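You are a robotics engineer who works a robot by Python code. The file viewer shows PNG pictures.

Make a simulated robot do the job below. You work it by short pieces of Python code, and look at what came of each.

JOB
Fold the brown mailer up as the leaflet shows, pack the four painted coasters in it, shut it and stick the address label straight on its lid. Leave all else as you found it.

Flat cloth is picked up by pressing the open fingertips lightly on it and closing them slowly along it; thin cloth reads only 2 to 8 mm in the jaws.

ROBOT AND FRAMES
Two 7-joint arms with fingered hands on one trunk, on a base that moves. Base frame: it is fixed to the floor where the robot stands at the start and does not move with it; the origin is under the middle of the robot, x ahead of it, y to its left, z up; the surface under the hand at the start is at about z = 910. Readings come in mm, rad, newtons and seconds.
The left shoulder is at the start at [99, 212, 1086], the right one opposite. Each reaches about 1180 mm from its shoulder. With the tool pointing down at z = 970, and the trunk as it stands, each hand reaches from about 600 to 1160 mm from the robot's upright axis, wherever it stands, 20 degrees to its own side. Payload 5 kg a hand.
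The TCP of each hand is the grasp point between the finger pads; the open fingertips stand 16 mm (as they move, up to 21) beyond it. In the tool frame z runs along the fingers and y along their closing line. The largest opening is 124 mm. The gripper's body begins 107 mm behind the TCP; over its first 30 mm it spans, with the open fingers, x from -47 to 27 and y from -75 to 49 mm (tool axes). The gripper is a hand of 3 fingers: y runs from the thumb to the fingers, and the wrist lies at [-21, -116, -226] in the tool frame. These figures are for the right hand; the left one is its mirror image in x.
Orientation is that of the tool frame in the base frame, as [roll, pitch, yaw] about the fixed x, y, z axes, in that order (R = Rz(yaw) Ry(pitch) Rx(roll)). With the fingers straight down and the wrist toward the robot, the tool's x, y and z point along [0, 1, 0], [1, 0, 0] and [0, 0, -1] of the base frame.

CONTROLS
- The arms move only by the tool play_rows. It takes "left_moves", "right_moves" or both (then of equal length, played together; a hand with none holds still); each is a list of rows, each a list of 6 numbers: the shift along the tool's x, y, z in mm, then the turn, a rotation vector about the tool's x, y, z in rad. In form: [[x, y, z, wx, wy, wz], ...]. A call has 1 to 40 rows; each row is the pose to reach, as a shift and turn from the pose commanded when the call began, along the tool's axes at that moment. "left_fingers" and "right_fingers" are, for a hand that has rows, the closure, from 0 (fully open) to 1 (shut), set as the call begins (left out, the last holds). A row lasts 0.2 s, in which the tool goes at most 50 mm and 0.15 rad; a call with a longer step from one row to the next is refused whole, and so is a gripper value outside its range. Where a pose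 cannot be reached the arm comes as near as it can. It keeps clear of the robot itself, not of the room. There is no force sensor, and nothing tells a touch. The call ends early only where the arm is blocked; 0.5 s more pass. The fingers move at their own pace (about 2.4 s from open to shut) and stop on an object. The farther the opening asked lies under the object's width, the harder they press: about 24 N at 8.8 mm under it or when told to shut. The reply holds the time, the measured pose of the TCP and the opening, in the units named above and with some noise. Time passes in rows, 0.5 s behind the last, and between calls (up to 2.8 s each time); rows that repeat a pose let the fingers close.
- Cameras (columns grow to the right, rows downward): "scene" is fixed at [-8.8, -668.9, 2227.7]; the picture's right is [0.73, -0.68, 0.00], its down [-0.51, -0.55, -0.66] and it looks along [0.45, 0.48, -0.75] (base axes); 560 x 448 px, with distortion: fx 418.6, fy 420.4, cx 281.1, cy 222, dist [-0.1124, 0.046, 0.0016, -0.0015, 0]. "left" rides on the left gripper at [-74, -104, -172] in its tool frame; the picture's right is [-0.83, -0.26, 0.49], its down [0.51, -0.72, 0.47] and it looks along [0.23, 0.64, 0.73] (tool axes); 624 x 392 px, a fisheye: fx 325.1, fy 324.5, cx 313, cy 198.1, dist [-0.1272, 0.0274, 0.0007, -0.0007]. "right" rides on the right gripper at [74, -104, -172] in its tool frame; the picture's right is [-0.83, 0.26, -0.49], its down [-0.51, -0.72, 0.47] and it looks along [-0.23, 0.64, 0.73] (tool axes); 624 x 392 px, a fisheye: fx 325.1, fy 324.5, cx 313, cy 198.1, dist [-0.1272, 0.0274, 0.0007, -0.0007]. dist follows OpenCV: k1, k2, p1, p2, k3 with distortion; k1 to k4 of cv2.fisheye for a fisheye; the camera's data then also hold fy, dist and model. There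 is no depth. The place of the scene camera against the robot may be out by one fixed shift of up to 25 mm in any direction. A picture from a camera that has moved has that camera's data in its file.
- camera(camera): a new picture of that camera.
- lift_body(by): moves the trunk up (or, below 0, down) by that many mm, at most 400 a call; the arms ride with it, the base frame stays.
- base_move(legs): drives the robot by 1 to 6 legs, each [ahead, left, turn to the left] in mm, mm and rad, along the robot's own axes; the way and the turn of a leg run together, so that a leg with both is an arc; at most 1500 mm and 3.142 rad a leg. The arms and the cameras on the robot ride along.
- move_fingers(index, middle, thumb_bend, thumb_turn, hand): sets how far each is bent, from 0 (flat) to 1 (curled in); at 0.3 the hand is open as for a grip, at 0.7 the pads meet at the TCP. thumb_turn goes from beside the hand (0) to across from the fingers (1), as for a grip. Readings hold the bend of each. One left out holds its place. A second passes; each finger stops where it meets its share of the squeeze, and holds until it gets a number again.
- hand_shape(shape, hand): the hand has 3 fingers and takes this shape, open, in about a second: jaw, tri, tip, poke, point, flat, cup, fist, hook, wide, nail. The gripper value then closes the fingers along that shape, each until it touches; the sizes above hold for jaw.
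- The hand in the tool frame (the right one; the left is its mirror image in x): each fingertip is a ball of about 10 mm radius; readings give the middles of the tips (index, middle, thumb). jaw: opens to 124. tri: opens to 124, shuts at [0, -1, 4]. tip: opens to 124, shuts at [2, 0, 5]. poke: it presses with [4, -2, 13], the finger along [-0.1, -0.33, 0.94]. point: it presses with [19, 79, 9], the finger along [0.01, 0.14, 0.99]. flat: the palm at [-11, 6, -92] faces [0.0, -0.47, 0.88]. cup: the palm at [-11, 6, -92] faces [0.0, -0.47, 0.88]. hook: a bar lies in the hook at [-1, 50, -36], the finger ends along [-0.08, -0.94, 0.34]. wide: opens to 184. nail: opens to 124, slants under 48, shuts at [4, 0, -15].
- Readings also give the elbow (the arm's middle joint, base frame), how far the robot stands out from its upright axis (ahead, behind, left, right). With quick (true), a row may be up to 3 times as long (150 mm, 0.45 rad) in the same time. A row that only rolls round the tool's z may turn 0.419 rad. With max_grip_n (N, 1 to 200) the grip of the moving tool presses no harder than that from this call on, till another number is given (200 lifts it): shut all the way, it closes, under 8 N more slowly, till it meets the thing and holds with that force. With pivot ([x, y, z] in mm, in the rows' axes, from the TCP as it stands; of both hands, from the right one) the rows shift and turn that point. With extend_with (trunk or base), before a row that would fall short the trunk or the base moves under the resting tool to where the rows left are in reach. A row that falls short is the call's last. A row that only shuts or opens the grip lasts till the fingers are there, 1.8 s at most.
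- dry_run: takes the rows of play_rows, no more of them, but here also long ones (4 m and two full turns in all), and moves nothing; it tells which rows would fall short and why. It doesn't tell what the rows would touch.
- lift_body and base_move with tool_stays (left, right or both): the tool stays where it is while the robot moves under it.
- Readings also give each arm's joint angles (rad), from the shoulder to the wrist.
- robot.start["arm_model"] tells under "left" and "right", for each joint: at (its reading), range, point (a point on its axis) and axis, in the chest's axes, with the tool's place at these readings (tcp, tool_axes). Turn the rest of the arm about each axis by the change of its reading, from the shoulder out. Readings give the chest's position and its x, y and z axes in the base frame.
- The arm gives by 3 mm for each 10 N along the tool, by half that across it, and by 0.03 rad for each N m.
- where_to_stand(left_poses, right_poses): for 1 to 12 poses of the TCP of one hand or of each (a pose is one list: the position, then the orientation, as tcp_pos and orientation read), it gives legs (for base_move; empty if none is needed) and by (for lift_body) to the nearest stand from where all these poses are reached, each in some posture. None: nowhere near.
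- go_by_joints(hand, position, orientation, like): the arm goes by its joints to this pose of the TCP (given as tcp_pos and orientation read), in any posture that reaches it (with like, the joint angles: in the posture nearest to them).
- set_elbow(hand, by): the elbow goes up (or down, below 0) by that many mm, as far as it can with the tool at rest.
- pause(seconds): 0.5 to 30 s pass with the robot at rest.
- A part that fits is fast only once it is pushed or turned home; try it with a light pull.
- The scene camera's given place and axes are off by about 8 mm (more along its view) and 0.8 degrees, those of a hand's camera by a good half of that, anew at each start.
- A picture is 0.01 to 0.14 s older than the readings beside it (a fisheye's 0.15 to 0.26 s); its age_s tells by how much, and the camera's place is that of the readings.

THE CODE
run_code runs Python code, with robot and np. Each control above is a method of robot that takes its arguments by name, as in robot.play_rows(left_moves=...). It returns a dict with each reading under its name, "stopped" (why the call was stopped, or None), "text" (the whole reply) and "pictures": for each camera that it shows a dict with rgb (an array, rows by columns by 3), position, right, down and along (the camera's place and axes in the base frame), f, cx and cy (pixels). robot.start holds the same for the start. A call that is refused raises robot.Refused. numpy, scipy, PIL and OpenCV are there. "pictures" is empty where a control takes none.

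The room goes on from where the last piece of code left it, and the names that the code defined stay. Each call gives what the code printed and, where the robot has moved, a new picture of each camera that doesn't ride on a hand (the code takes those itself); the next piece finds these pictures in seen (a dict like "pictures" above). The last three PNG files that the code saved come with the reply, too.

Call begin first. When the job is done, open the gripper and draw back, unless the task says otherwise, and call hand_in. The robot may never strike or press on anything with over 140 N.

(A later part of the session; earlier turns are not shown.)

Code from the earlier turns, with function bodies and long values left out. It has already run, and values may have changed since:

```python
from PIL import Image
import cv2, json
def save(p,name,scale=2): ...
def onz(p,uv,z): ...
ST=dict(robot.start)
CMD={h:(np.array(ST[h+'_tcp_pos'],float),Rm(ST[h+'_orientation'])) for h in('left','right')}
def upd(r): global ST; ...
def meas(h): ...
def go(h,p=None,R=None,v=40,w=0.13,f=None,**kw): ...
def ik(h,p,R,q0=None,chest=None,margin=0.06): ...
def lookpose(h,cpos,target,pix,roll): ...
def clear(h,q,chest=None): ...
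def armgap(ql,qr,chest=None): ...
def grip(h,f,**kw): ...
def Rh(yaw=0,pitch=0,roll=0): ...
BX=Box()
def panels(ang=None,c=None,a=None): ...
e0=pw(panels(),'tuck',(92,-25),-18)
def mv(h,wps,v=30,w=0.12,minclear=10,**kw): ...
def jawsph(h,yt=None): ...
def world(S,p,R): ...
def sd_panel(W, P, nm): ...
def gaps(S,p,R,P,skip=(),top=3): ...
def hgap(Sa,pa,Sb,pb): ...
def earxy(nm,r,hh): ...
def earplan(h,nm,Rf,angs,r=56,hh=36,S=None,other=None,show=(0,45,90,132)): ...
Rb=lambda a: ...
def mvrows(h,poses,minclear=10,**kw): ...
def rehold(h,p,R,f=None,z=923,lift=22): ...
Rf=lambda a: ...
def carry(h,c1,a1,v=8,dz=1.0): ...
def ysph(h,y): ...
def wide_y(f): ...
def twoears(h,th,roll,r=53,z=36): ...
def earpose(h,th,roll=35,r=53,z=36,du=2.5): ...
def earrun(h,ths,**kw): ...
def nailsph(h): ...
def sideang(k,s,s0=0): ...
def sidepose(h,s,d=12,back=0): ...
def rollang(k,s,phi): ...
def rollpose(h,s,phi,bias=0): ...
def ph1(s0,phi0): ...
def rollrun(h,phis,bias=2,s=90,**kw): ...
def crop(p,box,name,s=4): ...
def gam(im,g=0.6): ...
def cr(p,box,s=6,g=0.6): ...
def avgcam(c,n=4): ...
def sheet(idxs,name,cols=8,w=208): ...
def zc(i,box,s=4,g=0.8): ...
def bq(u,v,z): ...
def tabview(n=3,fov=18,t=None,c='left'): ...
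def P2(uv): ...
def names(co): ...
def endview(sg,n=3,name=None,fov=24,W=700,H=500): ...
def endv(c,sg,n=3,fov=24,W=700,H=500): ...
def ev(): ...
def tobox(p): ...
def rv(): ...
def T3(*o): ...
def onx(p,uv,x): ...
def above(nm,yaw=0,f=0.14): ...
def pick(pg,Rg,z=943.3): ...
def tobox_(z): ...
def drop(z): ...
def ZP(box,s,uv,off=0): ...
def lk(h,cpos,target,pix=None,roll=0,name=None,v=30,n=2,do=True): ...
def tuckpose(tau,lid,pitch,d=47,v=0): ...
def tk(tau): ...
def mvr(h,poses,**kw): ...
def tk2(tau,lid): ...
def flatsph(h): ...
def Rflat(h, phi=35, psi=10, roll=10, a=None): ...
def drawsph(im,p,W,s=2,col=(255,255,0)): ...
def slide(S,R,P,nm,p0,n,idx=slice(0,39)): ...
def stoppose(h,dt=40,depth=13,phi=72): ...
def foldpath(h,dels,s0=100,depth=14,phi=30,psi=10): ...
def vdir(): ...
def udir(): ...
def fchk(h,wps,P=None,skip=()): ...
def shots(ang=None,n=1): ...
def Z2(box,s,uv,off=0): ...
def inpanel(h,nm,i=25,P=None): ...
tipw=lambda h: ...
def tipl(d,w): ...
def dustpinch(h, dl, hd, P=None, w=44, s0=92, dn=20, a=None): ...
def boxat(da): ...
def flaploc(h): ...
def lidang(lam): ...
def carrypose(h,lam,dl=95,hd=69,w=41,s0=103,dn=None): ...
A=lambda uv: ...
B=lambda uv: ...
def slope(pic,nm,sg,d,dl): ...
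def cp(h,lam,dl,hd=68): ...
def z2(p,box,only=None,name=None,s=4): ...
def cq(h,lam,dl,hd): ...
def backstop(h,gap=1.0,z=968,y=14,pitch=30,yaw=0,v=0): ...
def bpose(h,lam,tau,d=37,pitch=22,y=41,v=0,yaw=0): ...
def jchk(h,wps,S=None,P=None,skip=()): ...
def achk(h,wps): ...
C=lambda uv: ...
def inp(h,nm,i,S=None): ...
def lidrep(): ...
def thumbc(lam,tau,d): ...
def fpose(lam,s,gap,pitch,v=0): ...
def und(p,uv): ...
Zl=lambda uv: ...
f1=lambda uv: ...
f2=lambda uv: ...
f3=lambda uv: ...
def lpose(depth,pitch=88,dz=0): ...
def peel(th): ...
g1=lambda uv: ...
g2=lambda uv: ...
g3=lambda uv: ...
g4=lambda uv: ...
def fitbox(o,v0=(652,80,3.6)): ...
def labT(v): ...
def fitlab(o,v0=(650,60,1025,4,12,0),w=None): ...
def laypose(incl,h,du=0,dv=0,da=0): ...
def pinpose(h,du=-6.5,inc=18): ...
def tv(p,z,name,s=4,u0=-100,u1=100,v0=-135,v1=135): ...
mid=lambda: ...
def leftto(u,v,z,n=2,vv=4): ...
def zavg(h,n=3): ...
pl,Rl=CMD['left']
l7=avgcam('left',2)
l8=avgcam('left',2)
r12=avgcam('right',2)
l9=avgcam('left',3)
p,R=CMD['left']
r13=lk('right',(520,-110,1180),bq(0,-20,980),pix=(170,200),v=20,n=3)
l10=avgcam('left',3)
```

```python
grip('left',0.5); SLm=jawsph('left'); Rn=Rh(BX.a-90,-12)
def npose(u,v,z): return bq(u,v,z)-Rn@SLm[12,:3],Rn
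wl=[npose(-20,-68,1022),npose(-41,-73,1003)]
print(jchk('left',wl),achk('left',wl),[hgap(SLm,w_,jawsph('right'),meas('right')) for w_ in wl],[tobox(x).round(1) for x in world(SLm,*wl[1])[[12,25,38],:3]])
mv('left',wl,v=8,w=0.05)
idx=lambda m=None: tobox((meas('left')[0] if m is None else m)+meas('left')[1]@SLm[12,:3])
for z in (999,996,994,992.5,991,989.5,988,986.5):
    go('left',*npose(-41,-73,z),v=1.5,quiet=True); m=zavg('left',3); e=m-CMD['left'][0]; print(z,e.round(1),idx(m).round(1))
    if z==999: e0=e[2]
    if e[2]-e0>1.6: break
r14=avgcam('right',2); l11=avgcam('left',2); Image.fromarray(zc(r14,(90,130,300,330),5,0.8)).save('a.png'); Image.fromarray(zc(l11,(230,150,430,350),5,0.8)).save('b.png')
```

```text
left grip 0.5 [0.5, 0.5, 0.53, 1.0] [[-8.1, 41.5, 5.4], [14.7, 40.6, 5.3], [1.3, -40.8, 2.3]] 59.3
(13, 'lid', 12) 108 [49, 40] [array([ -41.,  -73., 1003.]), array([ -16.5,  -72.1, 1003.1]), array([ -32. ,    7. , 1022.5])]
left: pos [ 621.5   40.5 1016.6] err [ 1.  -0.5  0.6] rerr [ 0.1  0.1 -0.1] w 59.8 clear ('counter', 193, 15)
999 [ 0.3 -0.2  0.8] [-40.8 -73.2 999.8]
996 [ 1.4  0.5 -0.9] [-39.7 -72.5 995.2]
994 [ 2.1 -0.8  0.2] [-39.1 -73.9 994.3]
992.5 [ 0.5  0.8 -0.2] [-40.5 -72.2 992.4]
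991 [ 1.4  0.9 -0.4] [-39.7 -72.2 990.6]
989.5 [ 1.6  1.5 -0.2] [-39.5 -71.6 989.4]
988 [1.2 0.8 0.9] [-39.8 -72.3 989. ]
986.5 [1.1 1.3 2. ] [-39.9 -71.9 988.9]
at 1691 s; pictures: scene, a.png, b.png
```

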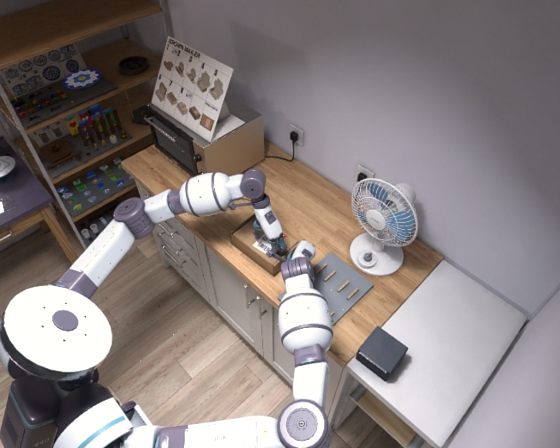

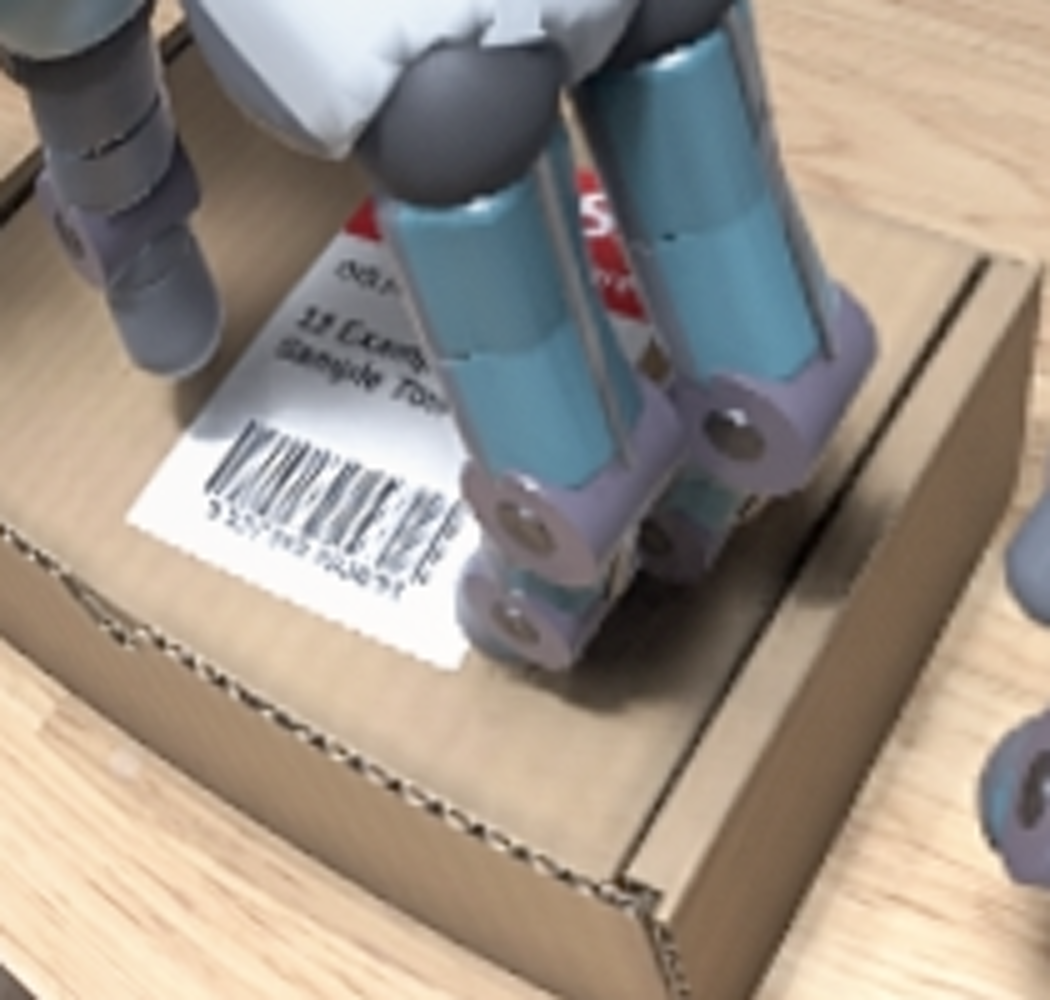

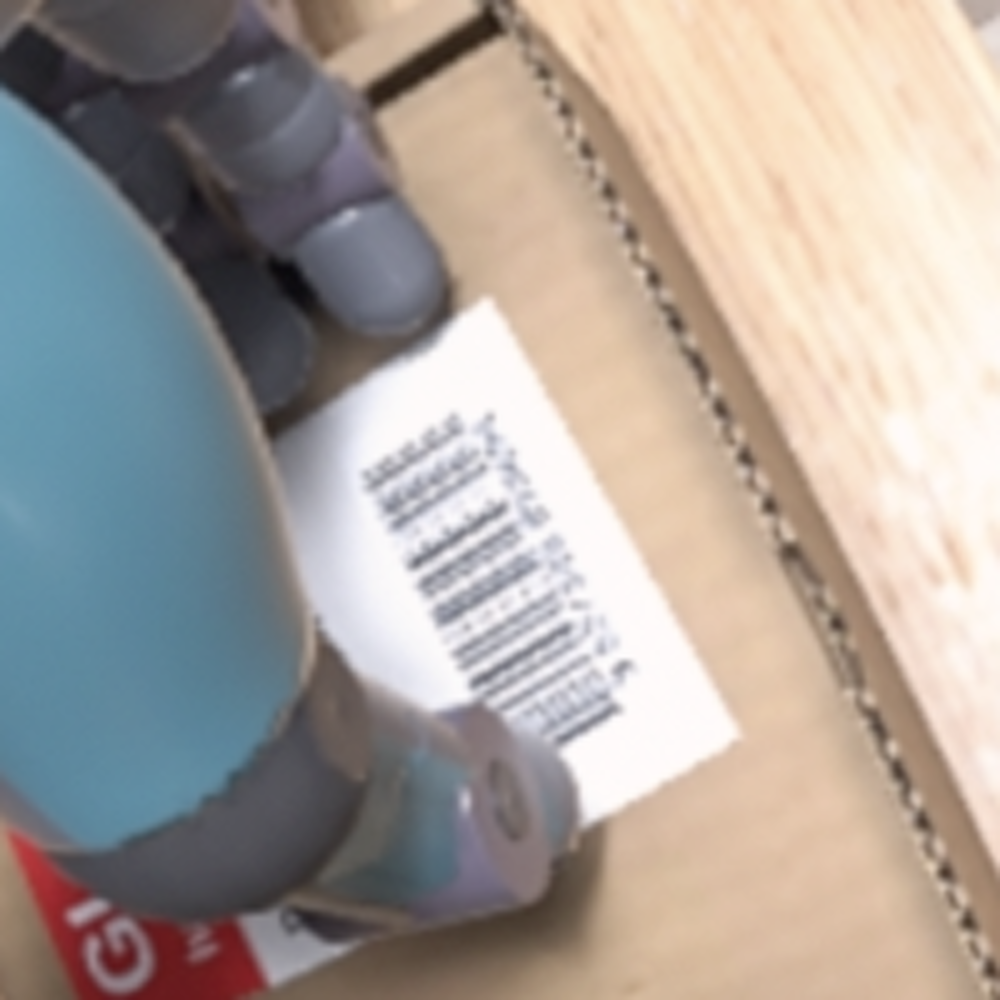

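```python
def track(ref,cur,pts,r=7,sr=12):
    out=[]
    for x,y in pts:
        x,y=int(x),int(y); A_=cv2.resize(ref['rgb'][y-r:y+r+1,x-r:x+r+1],None,fx=4,fy=4,interpolation=cv2.INTER_CUBIC); B_=cv2.resize(cur['rgb'][y-r-sr:y+r+sr+1,x-r-sr:x+r+sr+1],None,fx=4,fy=4,interpolation=cv2.INTER_CUBIC)
        m=cv2.matchTemplate(B_,A_,cv2.TM_CCOEFF_NORMED); j,i=np.unravel_index(m.argmax(),m.shape); d=np.array([i,j])/4-sr
        out.append((tobox(np.ravel(onz(ref,np.array([x,y])+d,979)))-tobox(np.ravel(onz(ref,np.array([x,y],float),979))))[:2].round(1).tolist())
    return out
TP=[(116,235),(139,230),(216,308),(109,248),(55,206)]   # label near-left corner, barcode, box front-right corner, notch, box front-left
go('left',*npose(-41,-73,988),v=1,quiet=True); ref=avgcam('right',3)
for v in (-66,-63,-60,-57):
    go('left',*npose(-41,v,987.8),v=1,quiet=True); m=zavg('left',1); cur=avgcam('right',2); print(v,idx(m).round(1),track(ref,cur,TP))
l11=avgcam('left',2); Image.fromarray(zc(cur,(90,130,300,330),5,0.8)).save('a.png'); Image.fromarray(zc(l11,(230,150,430,350),5,0.8)).save('b.png')
```

```text
-66 [-40.3 -66.1 989.5] [[-0.1, 0.7], [-3.1, -0.3], [-0.2, 0.3], [0.1, 0.4], [-0.2, 0.4]]
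-63 [-39.8 -60.5 988.6] [[-0.2, 4.4], [-0.7, 3.7], [-0.9, 4.2], [-0.2, 4.0], [0.6, 4.5]]
-60 [-39.4 -59.6 988.3] [[-0.2, 4.4], [-0.7, 4.2], [-1.0, 4.4], [-0.2, 4.0], [0.6, 4.5]]
-57 [-39.8 -57.7 989.4] [[-0.2, 4.4], [-3.7, 3.2], [-1.0, 4.4], [0.1, 4.2], [0.6, 4.5]]
at 1699 s; pictures: scene, a.png, b.png
```

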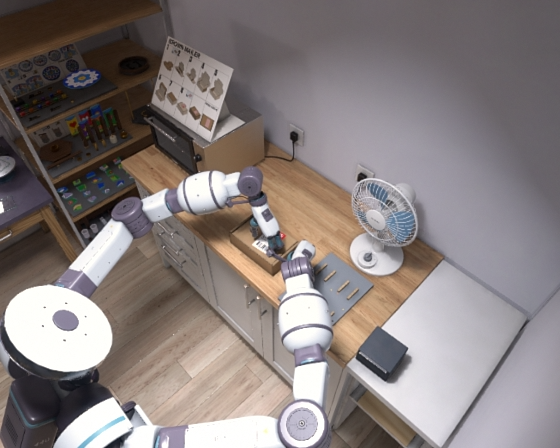

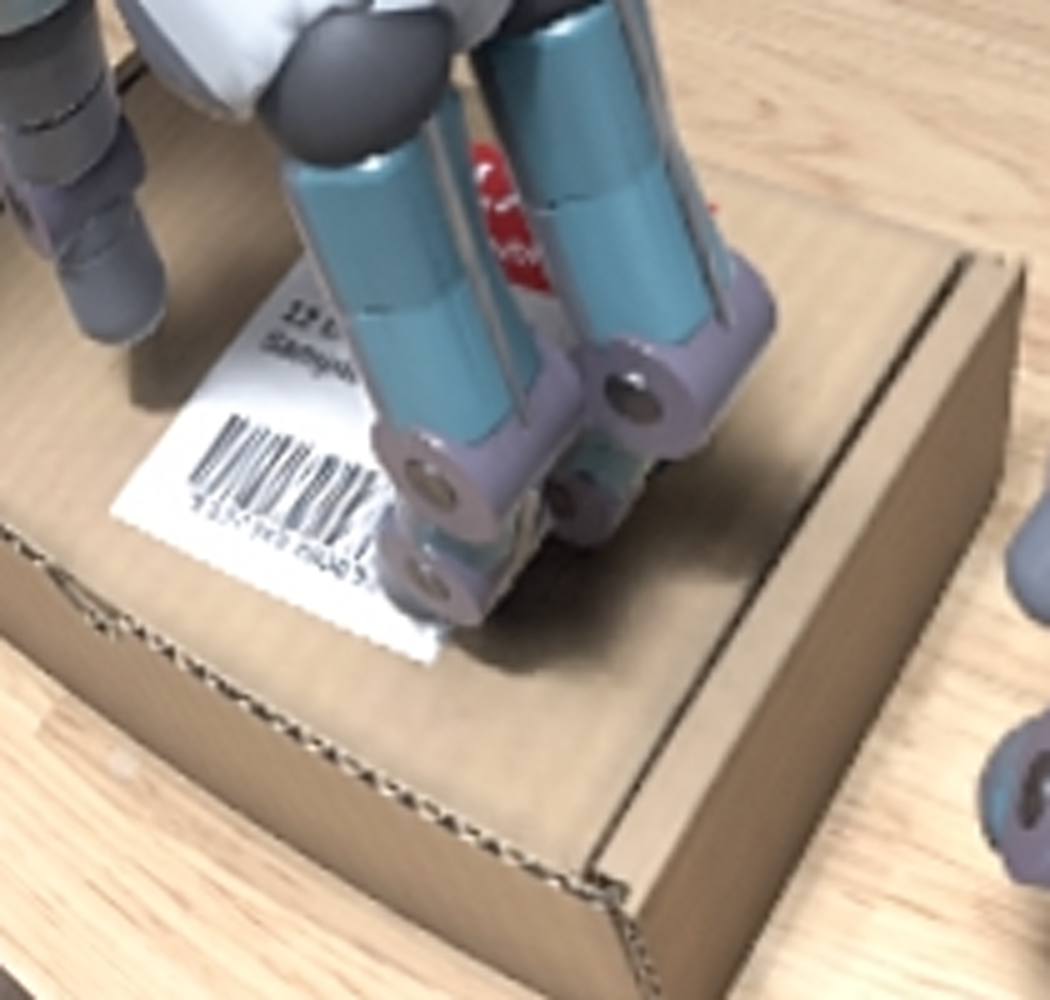

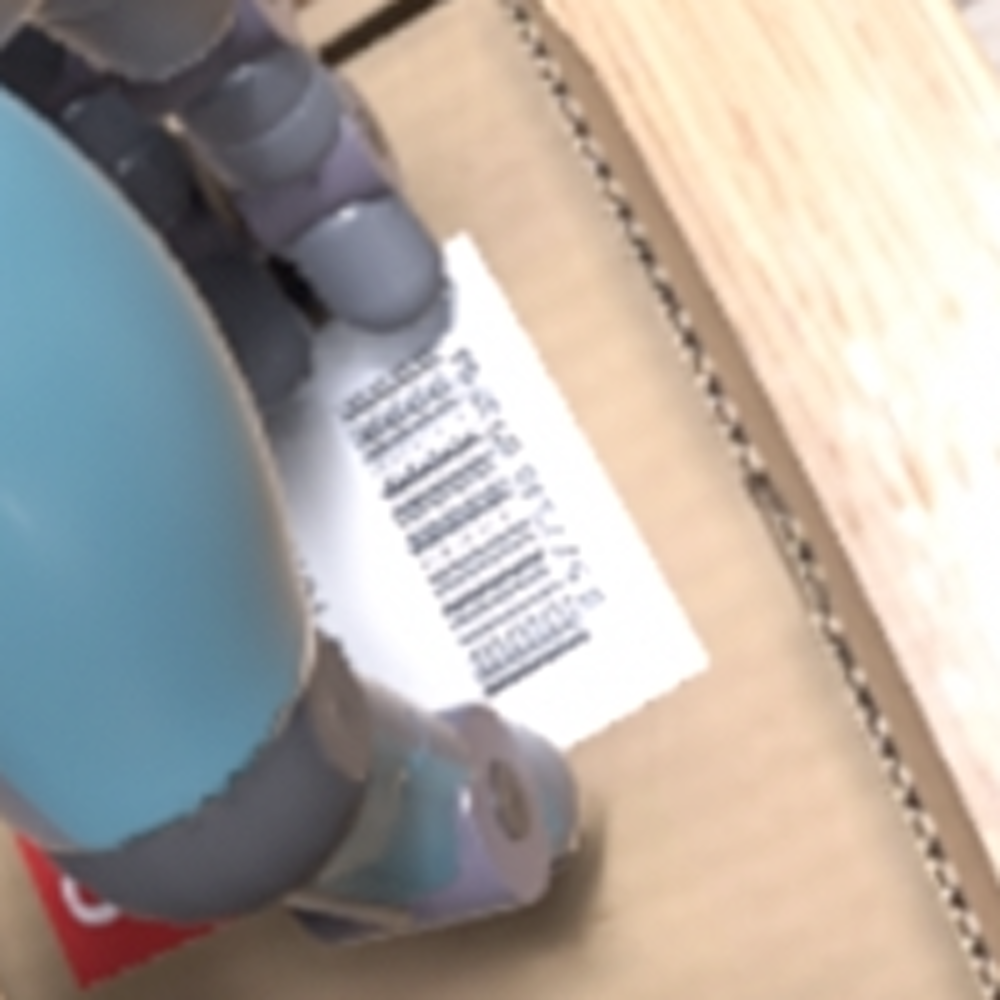

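```python
print(TP)
print(BX.__dict__ if hasattr(BX,'__dict__') else BX)
p=avgcam('right',2)
print(track(ref,p,TP))
from PIL import Image
Image.fromarray(p['rgb'].astype(np.uint8)).resize((1248,784),Image.LANCZOS).save('a.png')
tv(p,980.5,'b.png')
pl=avgcam('left',2)
Image.fromarray(pl['rgb'].astype(np.uint8)).resize((1248,784),Image.LANCZOS).save('c.png')
```

```text
[(116, 235), (139, 230), (216, 308), (109, 248), (55, 206)]
{'c': array([650.3,  76.3]), 'a': 3.7, 'z': 911.0, 'ang': {'front': 90.3, 'back': 89.5, 'lid': 90.5, 'tuck': 90, 'dustL': 90, 'dustR': 90, 'eFL': 90, 'eFR': 90, 'eBL': 90, 'eBR': 90, 'sL': 90, 'sR': 90, 'rL': 90, 'rR': 90, 'iL': 90, 'iR': 90, 'tilt': 0, 'roll': 0, 'dz': 0}}
[[-0.0, 4.1], [-3.7, 3.2], [-1.0, 4.4], [0.1, 4.2], [0.6, 4.5]]
at 1699 s; pictures: a.png, b.png, c.png
```

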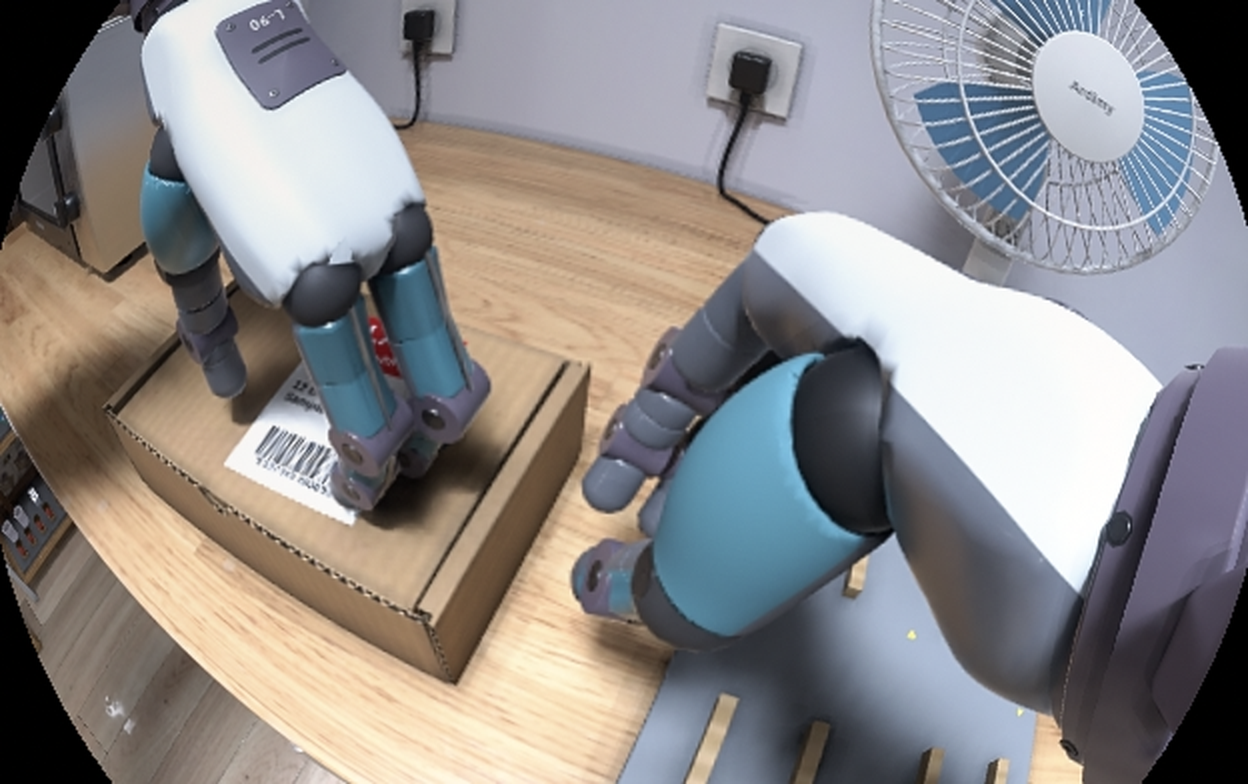

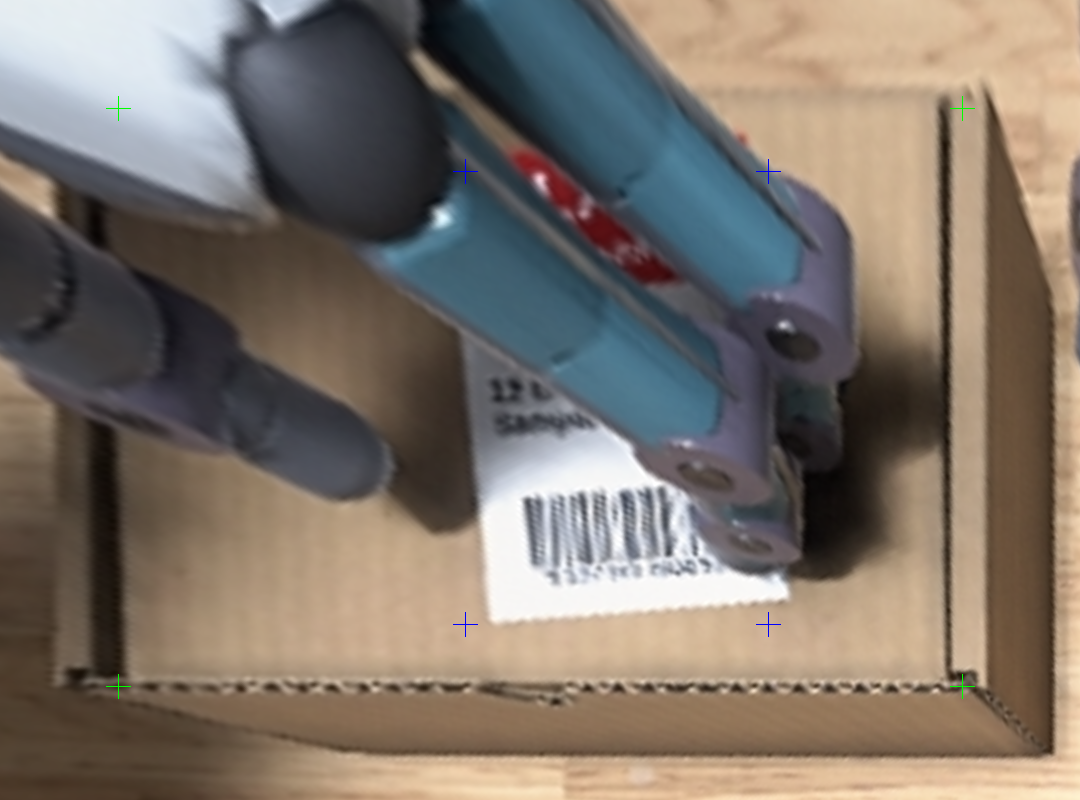

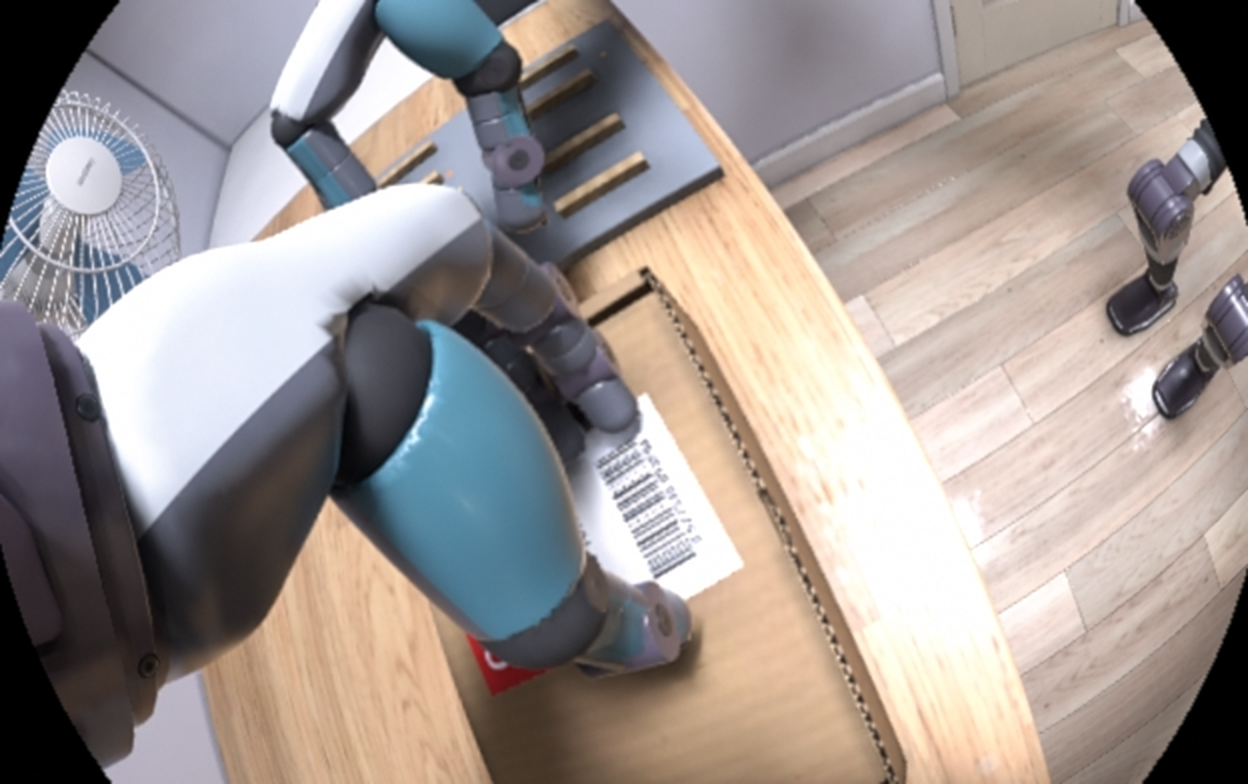

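```python
print(idx())
for v in (-54,-51):
    go('left',*npose(-41,v,988.3),v=8,quiet=True)
    p=avgcam('right',2)
    print(v,idx().round(1),track(ref,p,TP))
tv(p,980.5,'b.png')
pl=avgcam('left',2)
Image.fromarray(pl['rgb'].astype(np.uint8)).resize((1248,784),Image.LANCZOS).save('c.png')
```

```text
[-39.844 -57.709 989.358]
-54 [-39.7 -54.1 990.9] [[-0.0, 4.1], [-0.8, 4.4], [-1.1, 4.6], [-0.1, 4.4], [0.6, 4.5]]
-51 [-39.2 -51.4 989.1] [[-0.2, 4.4], [-0.6, 4.6], [-1.1, 4.6], [-0.1, 4.4], [0.6, 4.5]]
at 1700 s; pictures: scene, b.png, c.png
```

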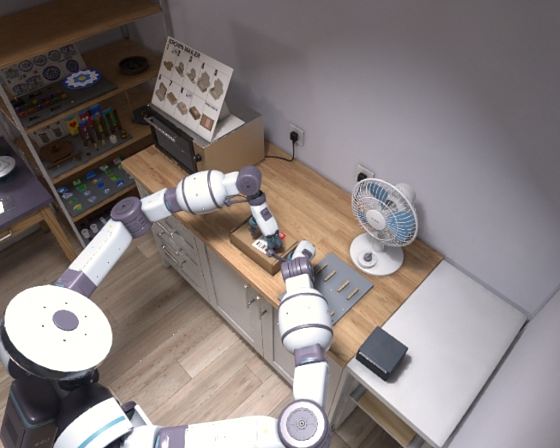

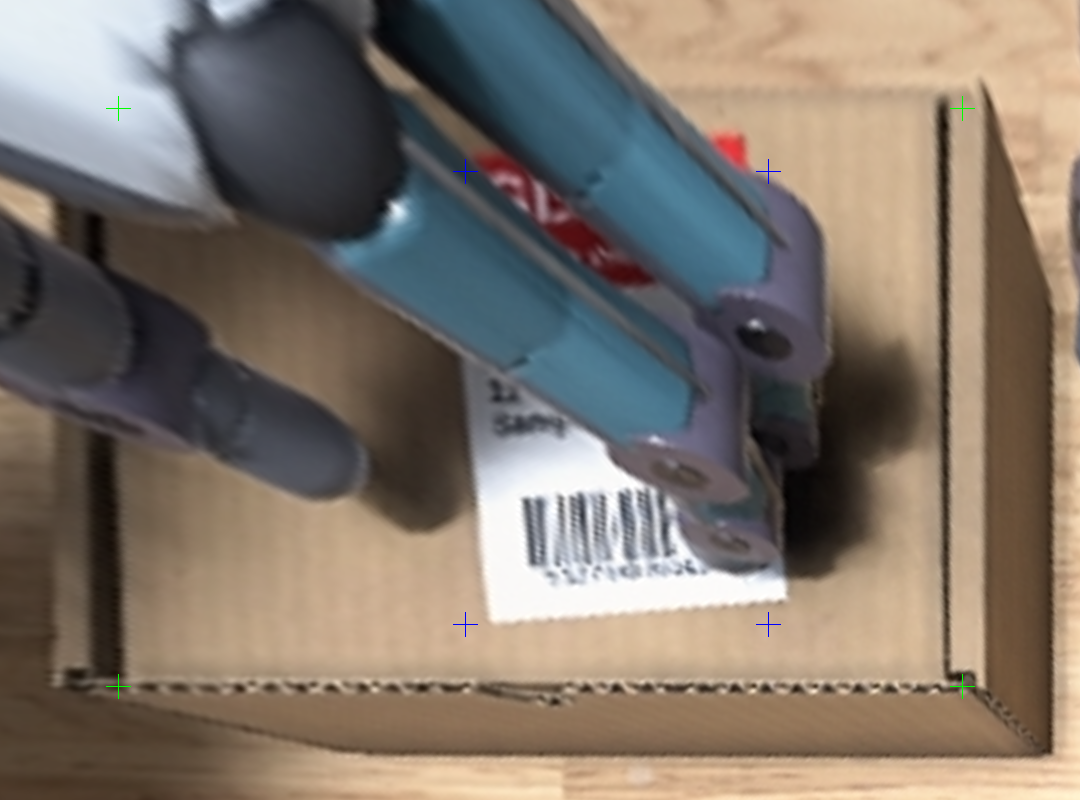

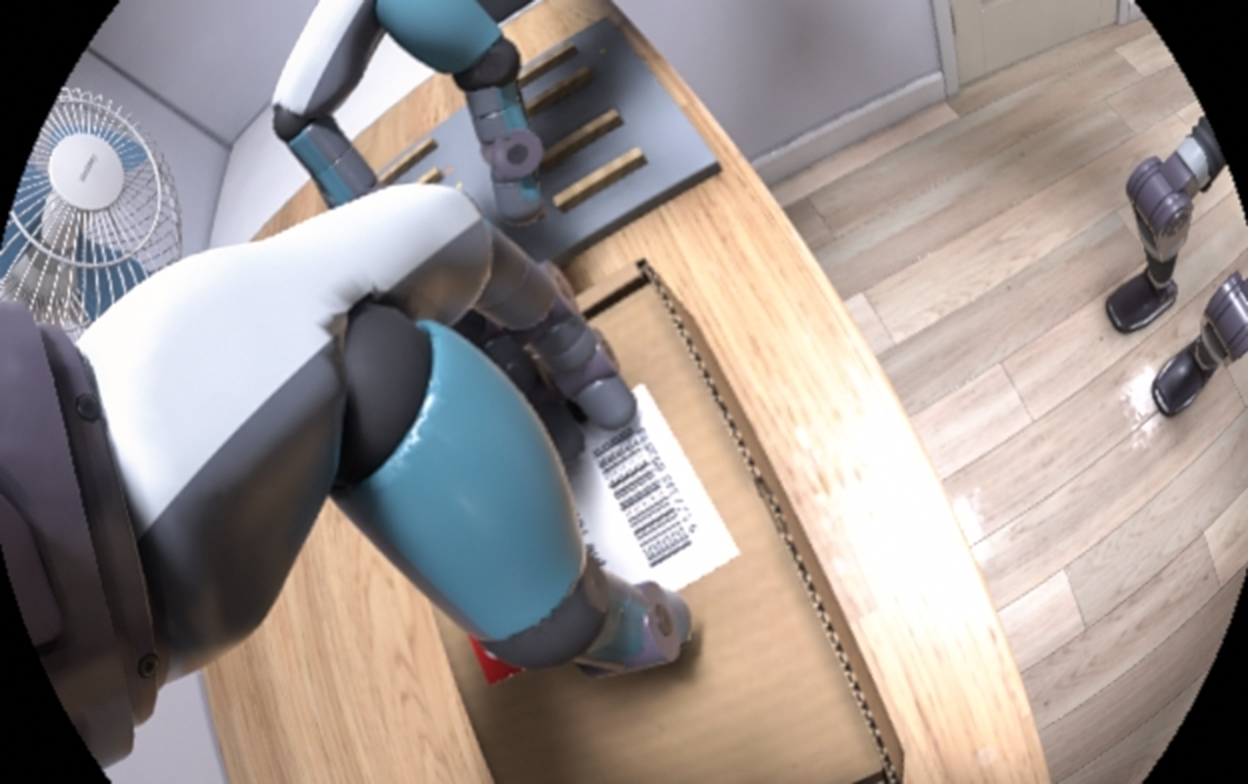

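```python
for v in (-48,-45,-42):
    go('left',*npose(-41,v,988.0),v=8,quiet=True)
    p=avgcam('right',2)
    print(v,idx().round(1),track(ref,p,TP))
tv(p,980.5,'b.png')
pl=avgcam('left',2)
Image.fromarray(pl['rgb'].astype(np.uint8)).resize((1248,784),Image.LANCZOS).save('c.png')
```

```text
-48 [-39.9 -48.9 989.8] [[-0.2, 4.4], [-0.7, 3.7], [-1.0, 4.4], [0.1, 4.2], [0.9, 4.1]]
-45 [-40.1 -42.6 988.4] [[-0.2, 4.4], [-0.4, 4.3], [-1.1, 4.6], [0.1, 4.2], [0.6, 4.5]]
-42 [-39.2 -41.9 989.6] [[-0.2, 4.4], [-1.0, 3.5], [-1.0, 4.4], [0.1, 4.2], [0.9, 4.1]]
at 1702 s; pictures: scene, b.png, c.png
```

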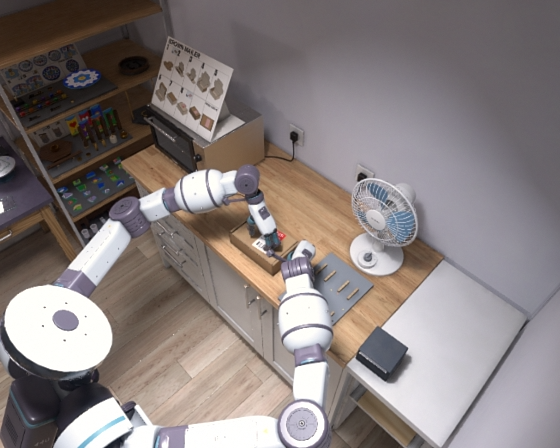

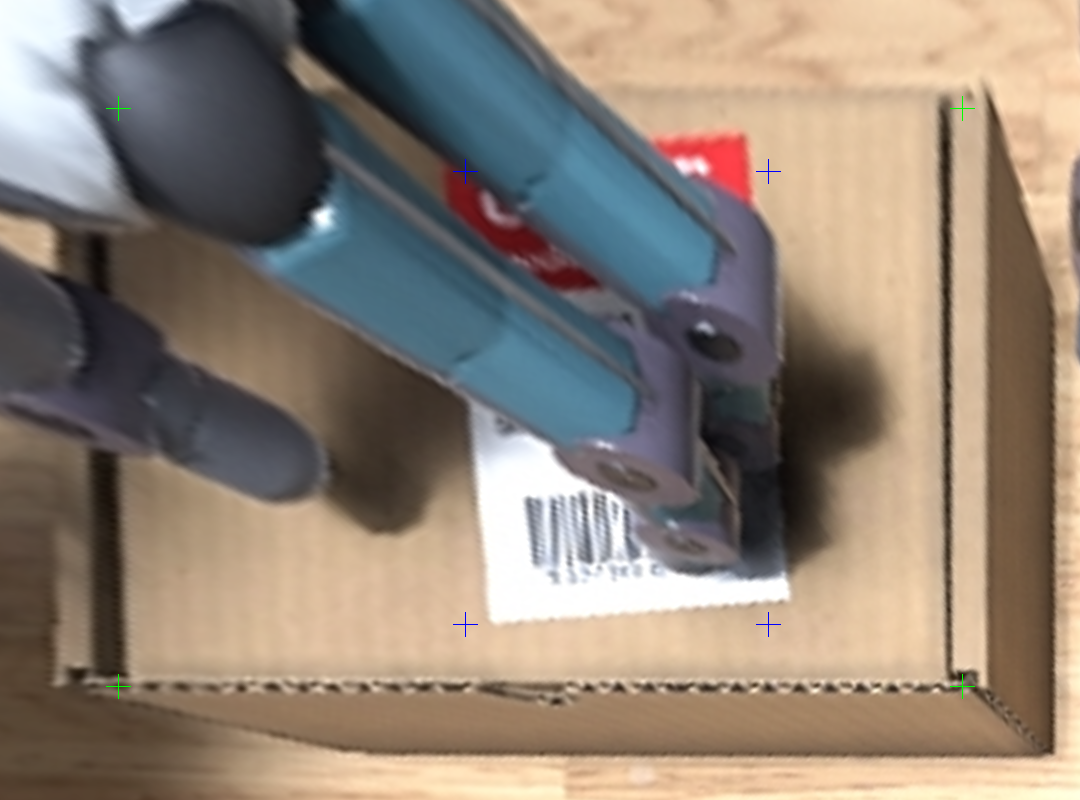

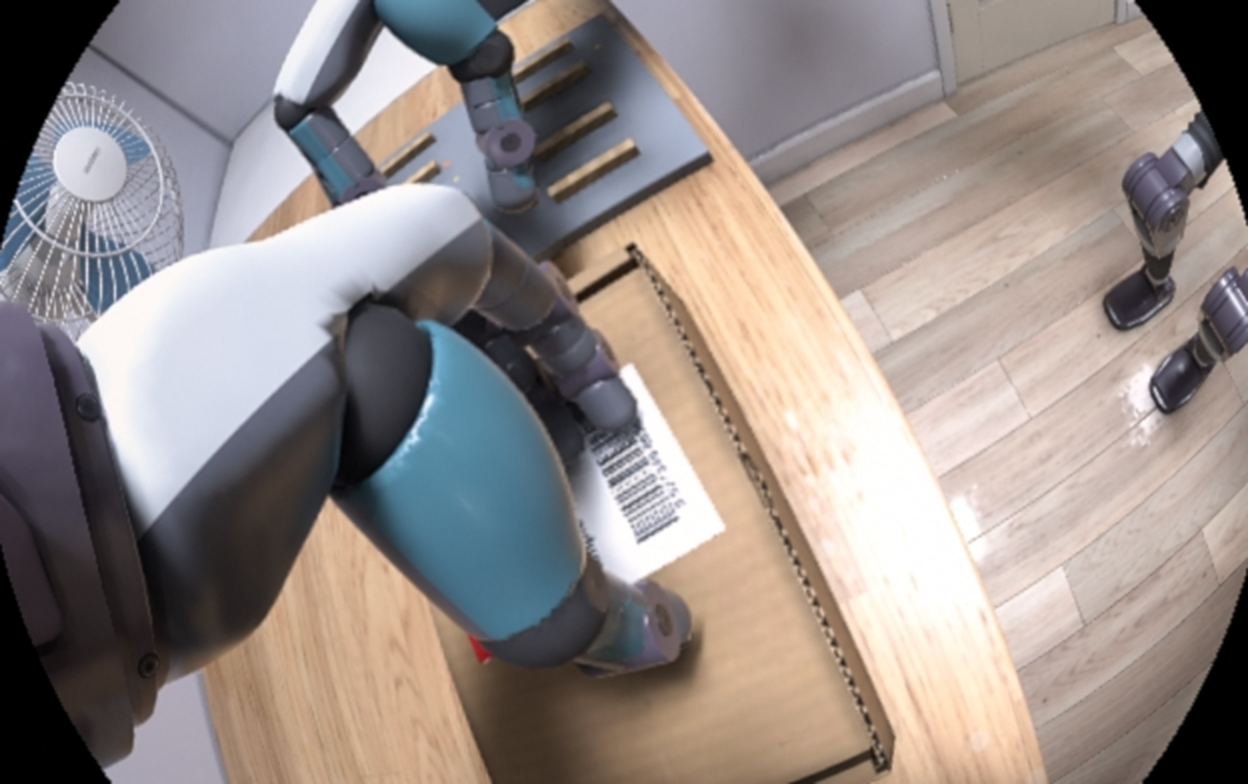

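```python
v=-42
for z in (987.5,987.0,986.5,986.0):
    go('left',*npose(-41,v,z),v=4,quiet=True)
    v+=2
    go('left',*npose(-41,v,z),v=4,quiet=True)
    m=zavg('left',3)
    p=avgcam('right',2)
    t=track(ref,p,TP)
    print(z,v,idx(m).round(1),t)
    if abs(t[0][1]-4.3)>0.9 or abs(t[3][1]-4.3)>0.9: break
tv(p,980.5,'b.png')
```

```text
987.5 -40 [-40.4 -40.9 989.1] [[0.2, 4.3], [-0.7, 3.7], [-1.0, 4.4], [0.1, 4.2], [0.9, 4.1]]
987.0 -38 [-40.5 -39.  989.7] [[0.2, 4.3], [-0.7, 3.7], [-1.0, 4.4], [0.1, 4.2], [0.9, 4.1]]
986.5 -36 [-40.9 -36.7 987.9] [[0.3, 3.6], [-0.4, 3.7], [-0.8, 4.3], [0.3, 3.7], [1.1, 3.7]]
986.0 -34 [-40.5 -35.1 988.7] [[-0.2, 4.4], [-4.3, 3.1], [-0.9, 4.5], [0.3, 4.4], [0.9, 4.1]]
at 1713 s; pictures: scene, b.png
```

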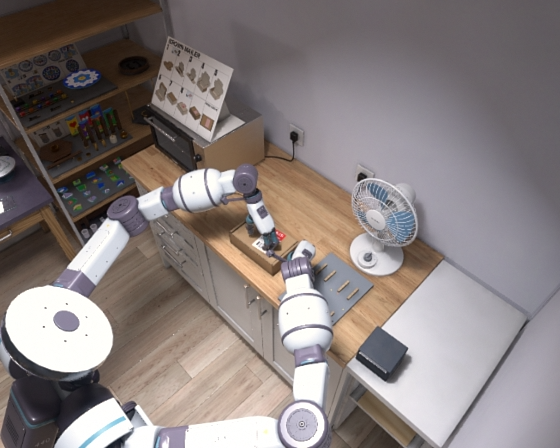

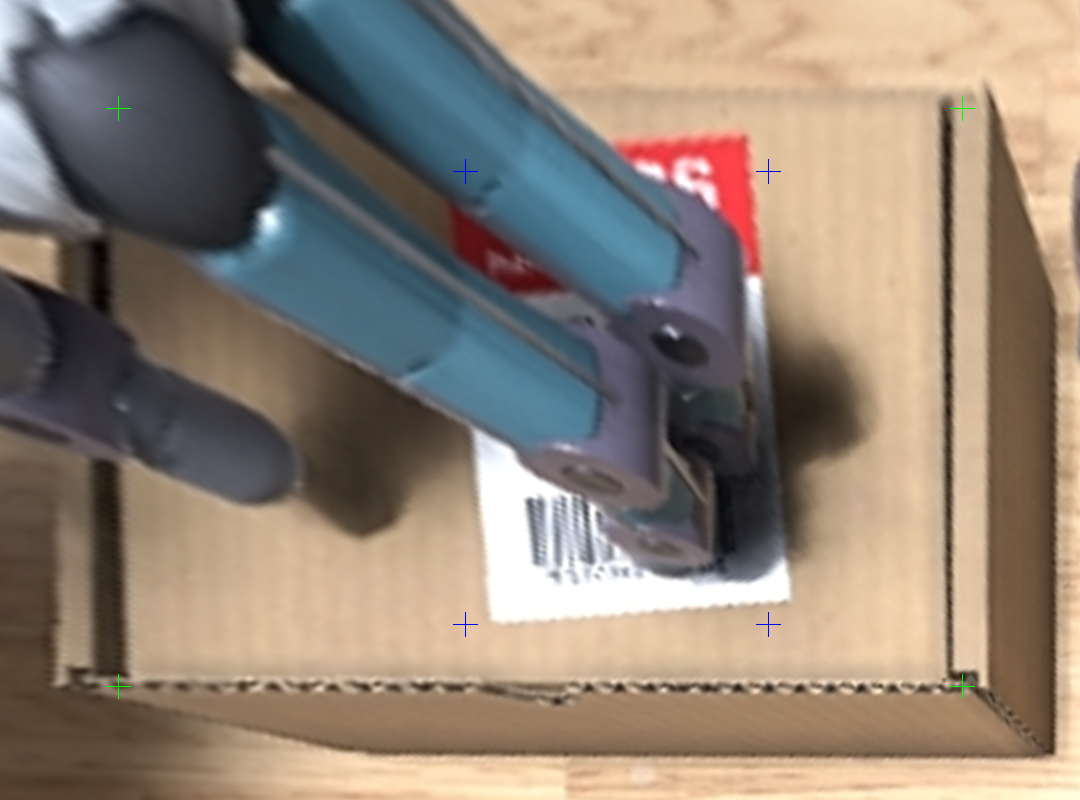

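```python
go('left',*npose(-41,-34,1050),v=25,quiet=True)
print(ST['left_fingertips'],ST['left_bend'])
print(SLm[[12,25,38]].round(1)); print(SLm[:13].round(1))
p=avgcam('right',3)
print(track(ref,p,TP))
tv(p,980.5,'b.png');
```

```text
[[-8.5, 40.0, 4.5], [14.7, 40.7, 4.2], [-0.1, -42.1, 3.1]] [0.5, 0.5, 0.5, 1.0]
[[ -9.   41.5   4.5  10.5]
 [ 15.5  40.6   4.5  10.5]
 [ -0.  -40.8   2.   10.5]]
[[ -9.   45.  -98.   12. ]
 [ -9.   45.2 -83.7  12. ]
 [ -9.   45.5 -69.3  12. ]
 [ -9.   45.7 -55.   12. ]
 [ -9.   45.9 -40.6  12. ]
 [ -9.   45.8 -32.8  11.9]
 [ -9.   45.7 -24.9  11.8]
 [ -9.   45.6 -17.   11.6]
 [ -9.   45.5  -9.2  11.5]
 [ -9.   44.5  -5.8  11.2]
 [ -9.   43.5  -2.4  11. ]
 [ -9.   42.5   1.   10.8]
 [ -9.   41.5   4.5  10.5]]
[[-0.0, 5.3], [-4.8, 4.0], [-1.1, 5.0], [0.2, 5.1], [0.7, 5.3]]
at 1714 s; pictures: scene, b.png
```

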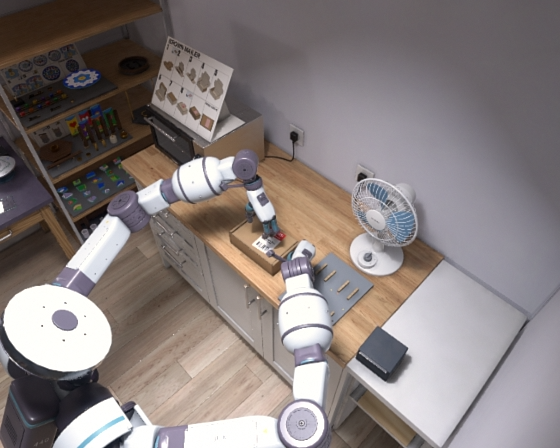

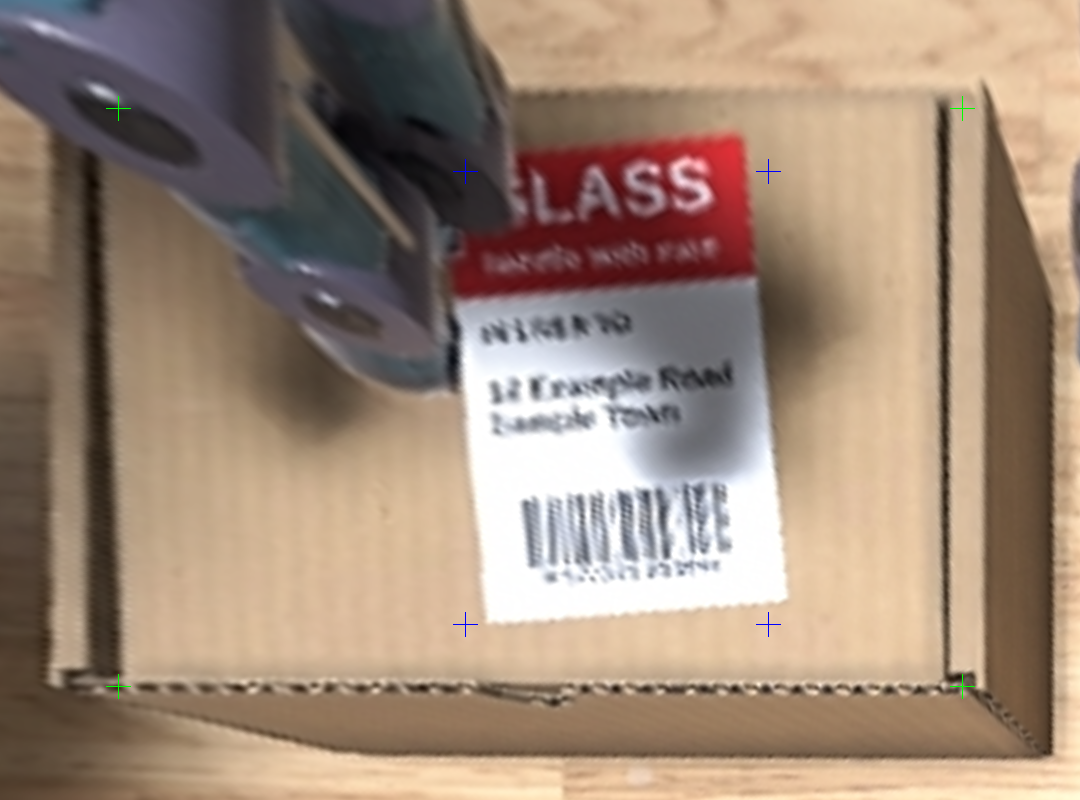

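```python
r=upd(robot.move_fingers(index=0.5,middle=0.5,thumb_bend=0.0,thumb_turn=1.0,hand='left'))
upd(robot.pause(seconds=0.5))
print(ST['left_fingertips'],ST['left_bend'])
T=np.array(ST['left_fingertips'])
for pit in (5,10,15,20,25,30):
    R=Rh(BX.a-90,pit); print(pit,((T-T[0])@R.T).round(1).tolist())
p=avgcam('right',2)
Image.fromarray(p['rgb'].astype(np.uint8)).resize((1248,784),Image.LANCZOS).save('a.png')
```

```text
[[-8.5, 40.0, 4.5], [14.7, 40.7, 4.2], [-4.0, -81.7, -0.9]] [0.5, 0.5, 0.34, 0.96]
5 [[0.0, 0.0, 0.0], [23.2, 0.8, 0.4], [-3.4, 121.7, -5.2]]
10 [[0.0, 0.0, 0.0], [23.2, 0.9, 0.4], [-3.3, 120.8, -15.8]]
15 [[0.0, 0.0, 0.0], [23.2, 0.9, 0.5], [-3.2, 119.0, -26.3]]
20 [[0.0, 0.0, 0.0], [23.2, 0.9, 0.5], [-3.0, 116.3, -36.5]]
25 [[0.0, 0.0, 0.0], [23.2, 1.0, 0.6], [-2.8, 112.6, -46.5]]
30 [[0.0, 0.0, 0.0], [23.2, 1.0, 0.6], [-2.5, 108.2, -56.2]]
at 1716 s; pictures: scene, a.png
```

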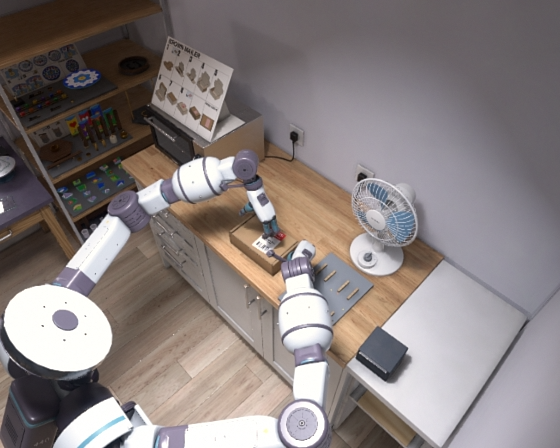

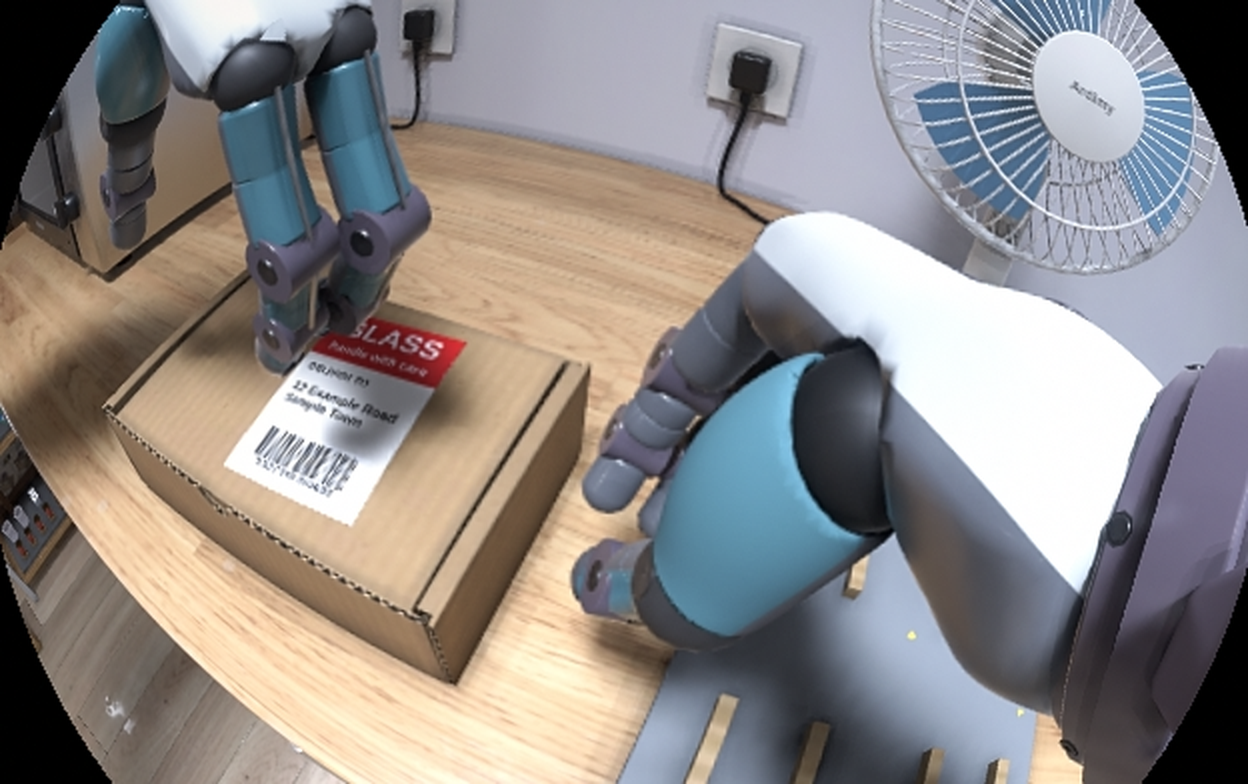

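```python
r=upd(robot.move_fingers(index=0.35,middle=0.35,thumb_bend=0.0,thumb_turn=0.0,hand='left'))
upd(robot.pause(seconds=1.0))
print(ST['left_fingertips'],ST['left_bend'])
T=np.array(ST['left_fingertips'])
for pit in (5,10,15,20,25,30):
    R=Rh(BX.a-90,pit); print(pit,((T-T[0])@R.T).round(1).tolist())
p=avgcam('right',2)
Image.fromarray(p['rgb'].astype(np.uint8)).resize((1248,784),Image.LANCZOS).save('a.png')
```

```text
[[-8.8, 62.1, 4.2], [15.7, 64.5, 4.5], [-24.3, -96.7, -9.6]] [0.36, 0.35, 0.03, 0.87]
5 [[0.0, 0.0, 0.0], [24.6, -0.8, -0.1], [-25.8, 158.1, -0.1]]
10 [[0.0, 0.0, 0.0], [24.6, -0.8, 0.1], [-25.7, 157.5, -14.0]]
15 [[0.0, 0.0, 0.0], [24.6, -0.8, 0.3], [-25.6, 155.6, -27.8]]
20 [[0.0, 0.0, 0.0], [24.6, -0.8, 0.5], [-25.4, 152.6, -41.3]]
25 [[0.0, 0.0, 0.0], [24.6, -0.7, 0.7], [-25.1, 148.4, -54.6]]
30 [[0.0, 0.0, 0.0], [24.6, -0.6, 0.9], [-24.8, 143.1, -67.4]]
at 1718 s; pictures: scene, a.png
```

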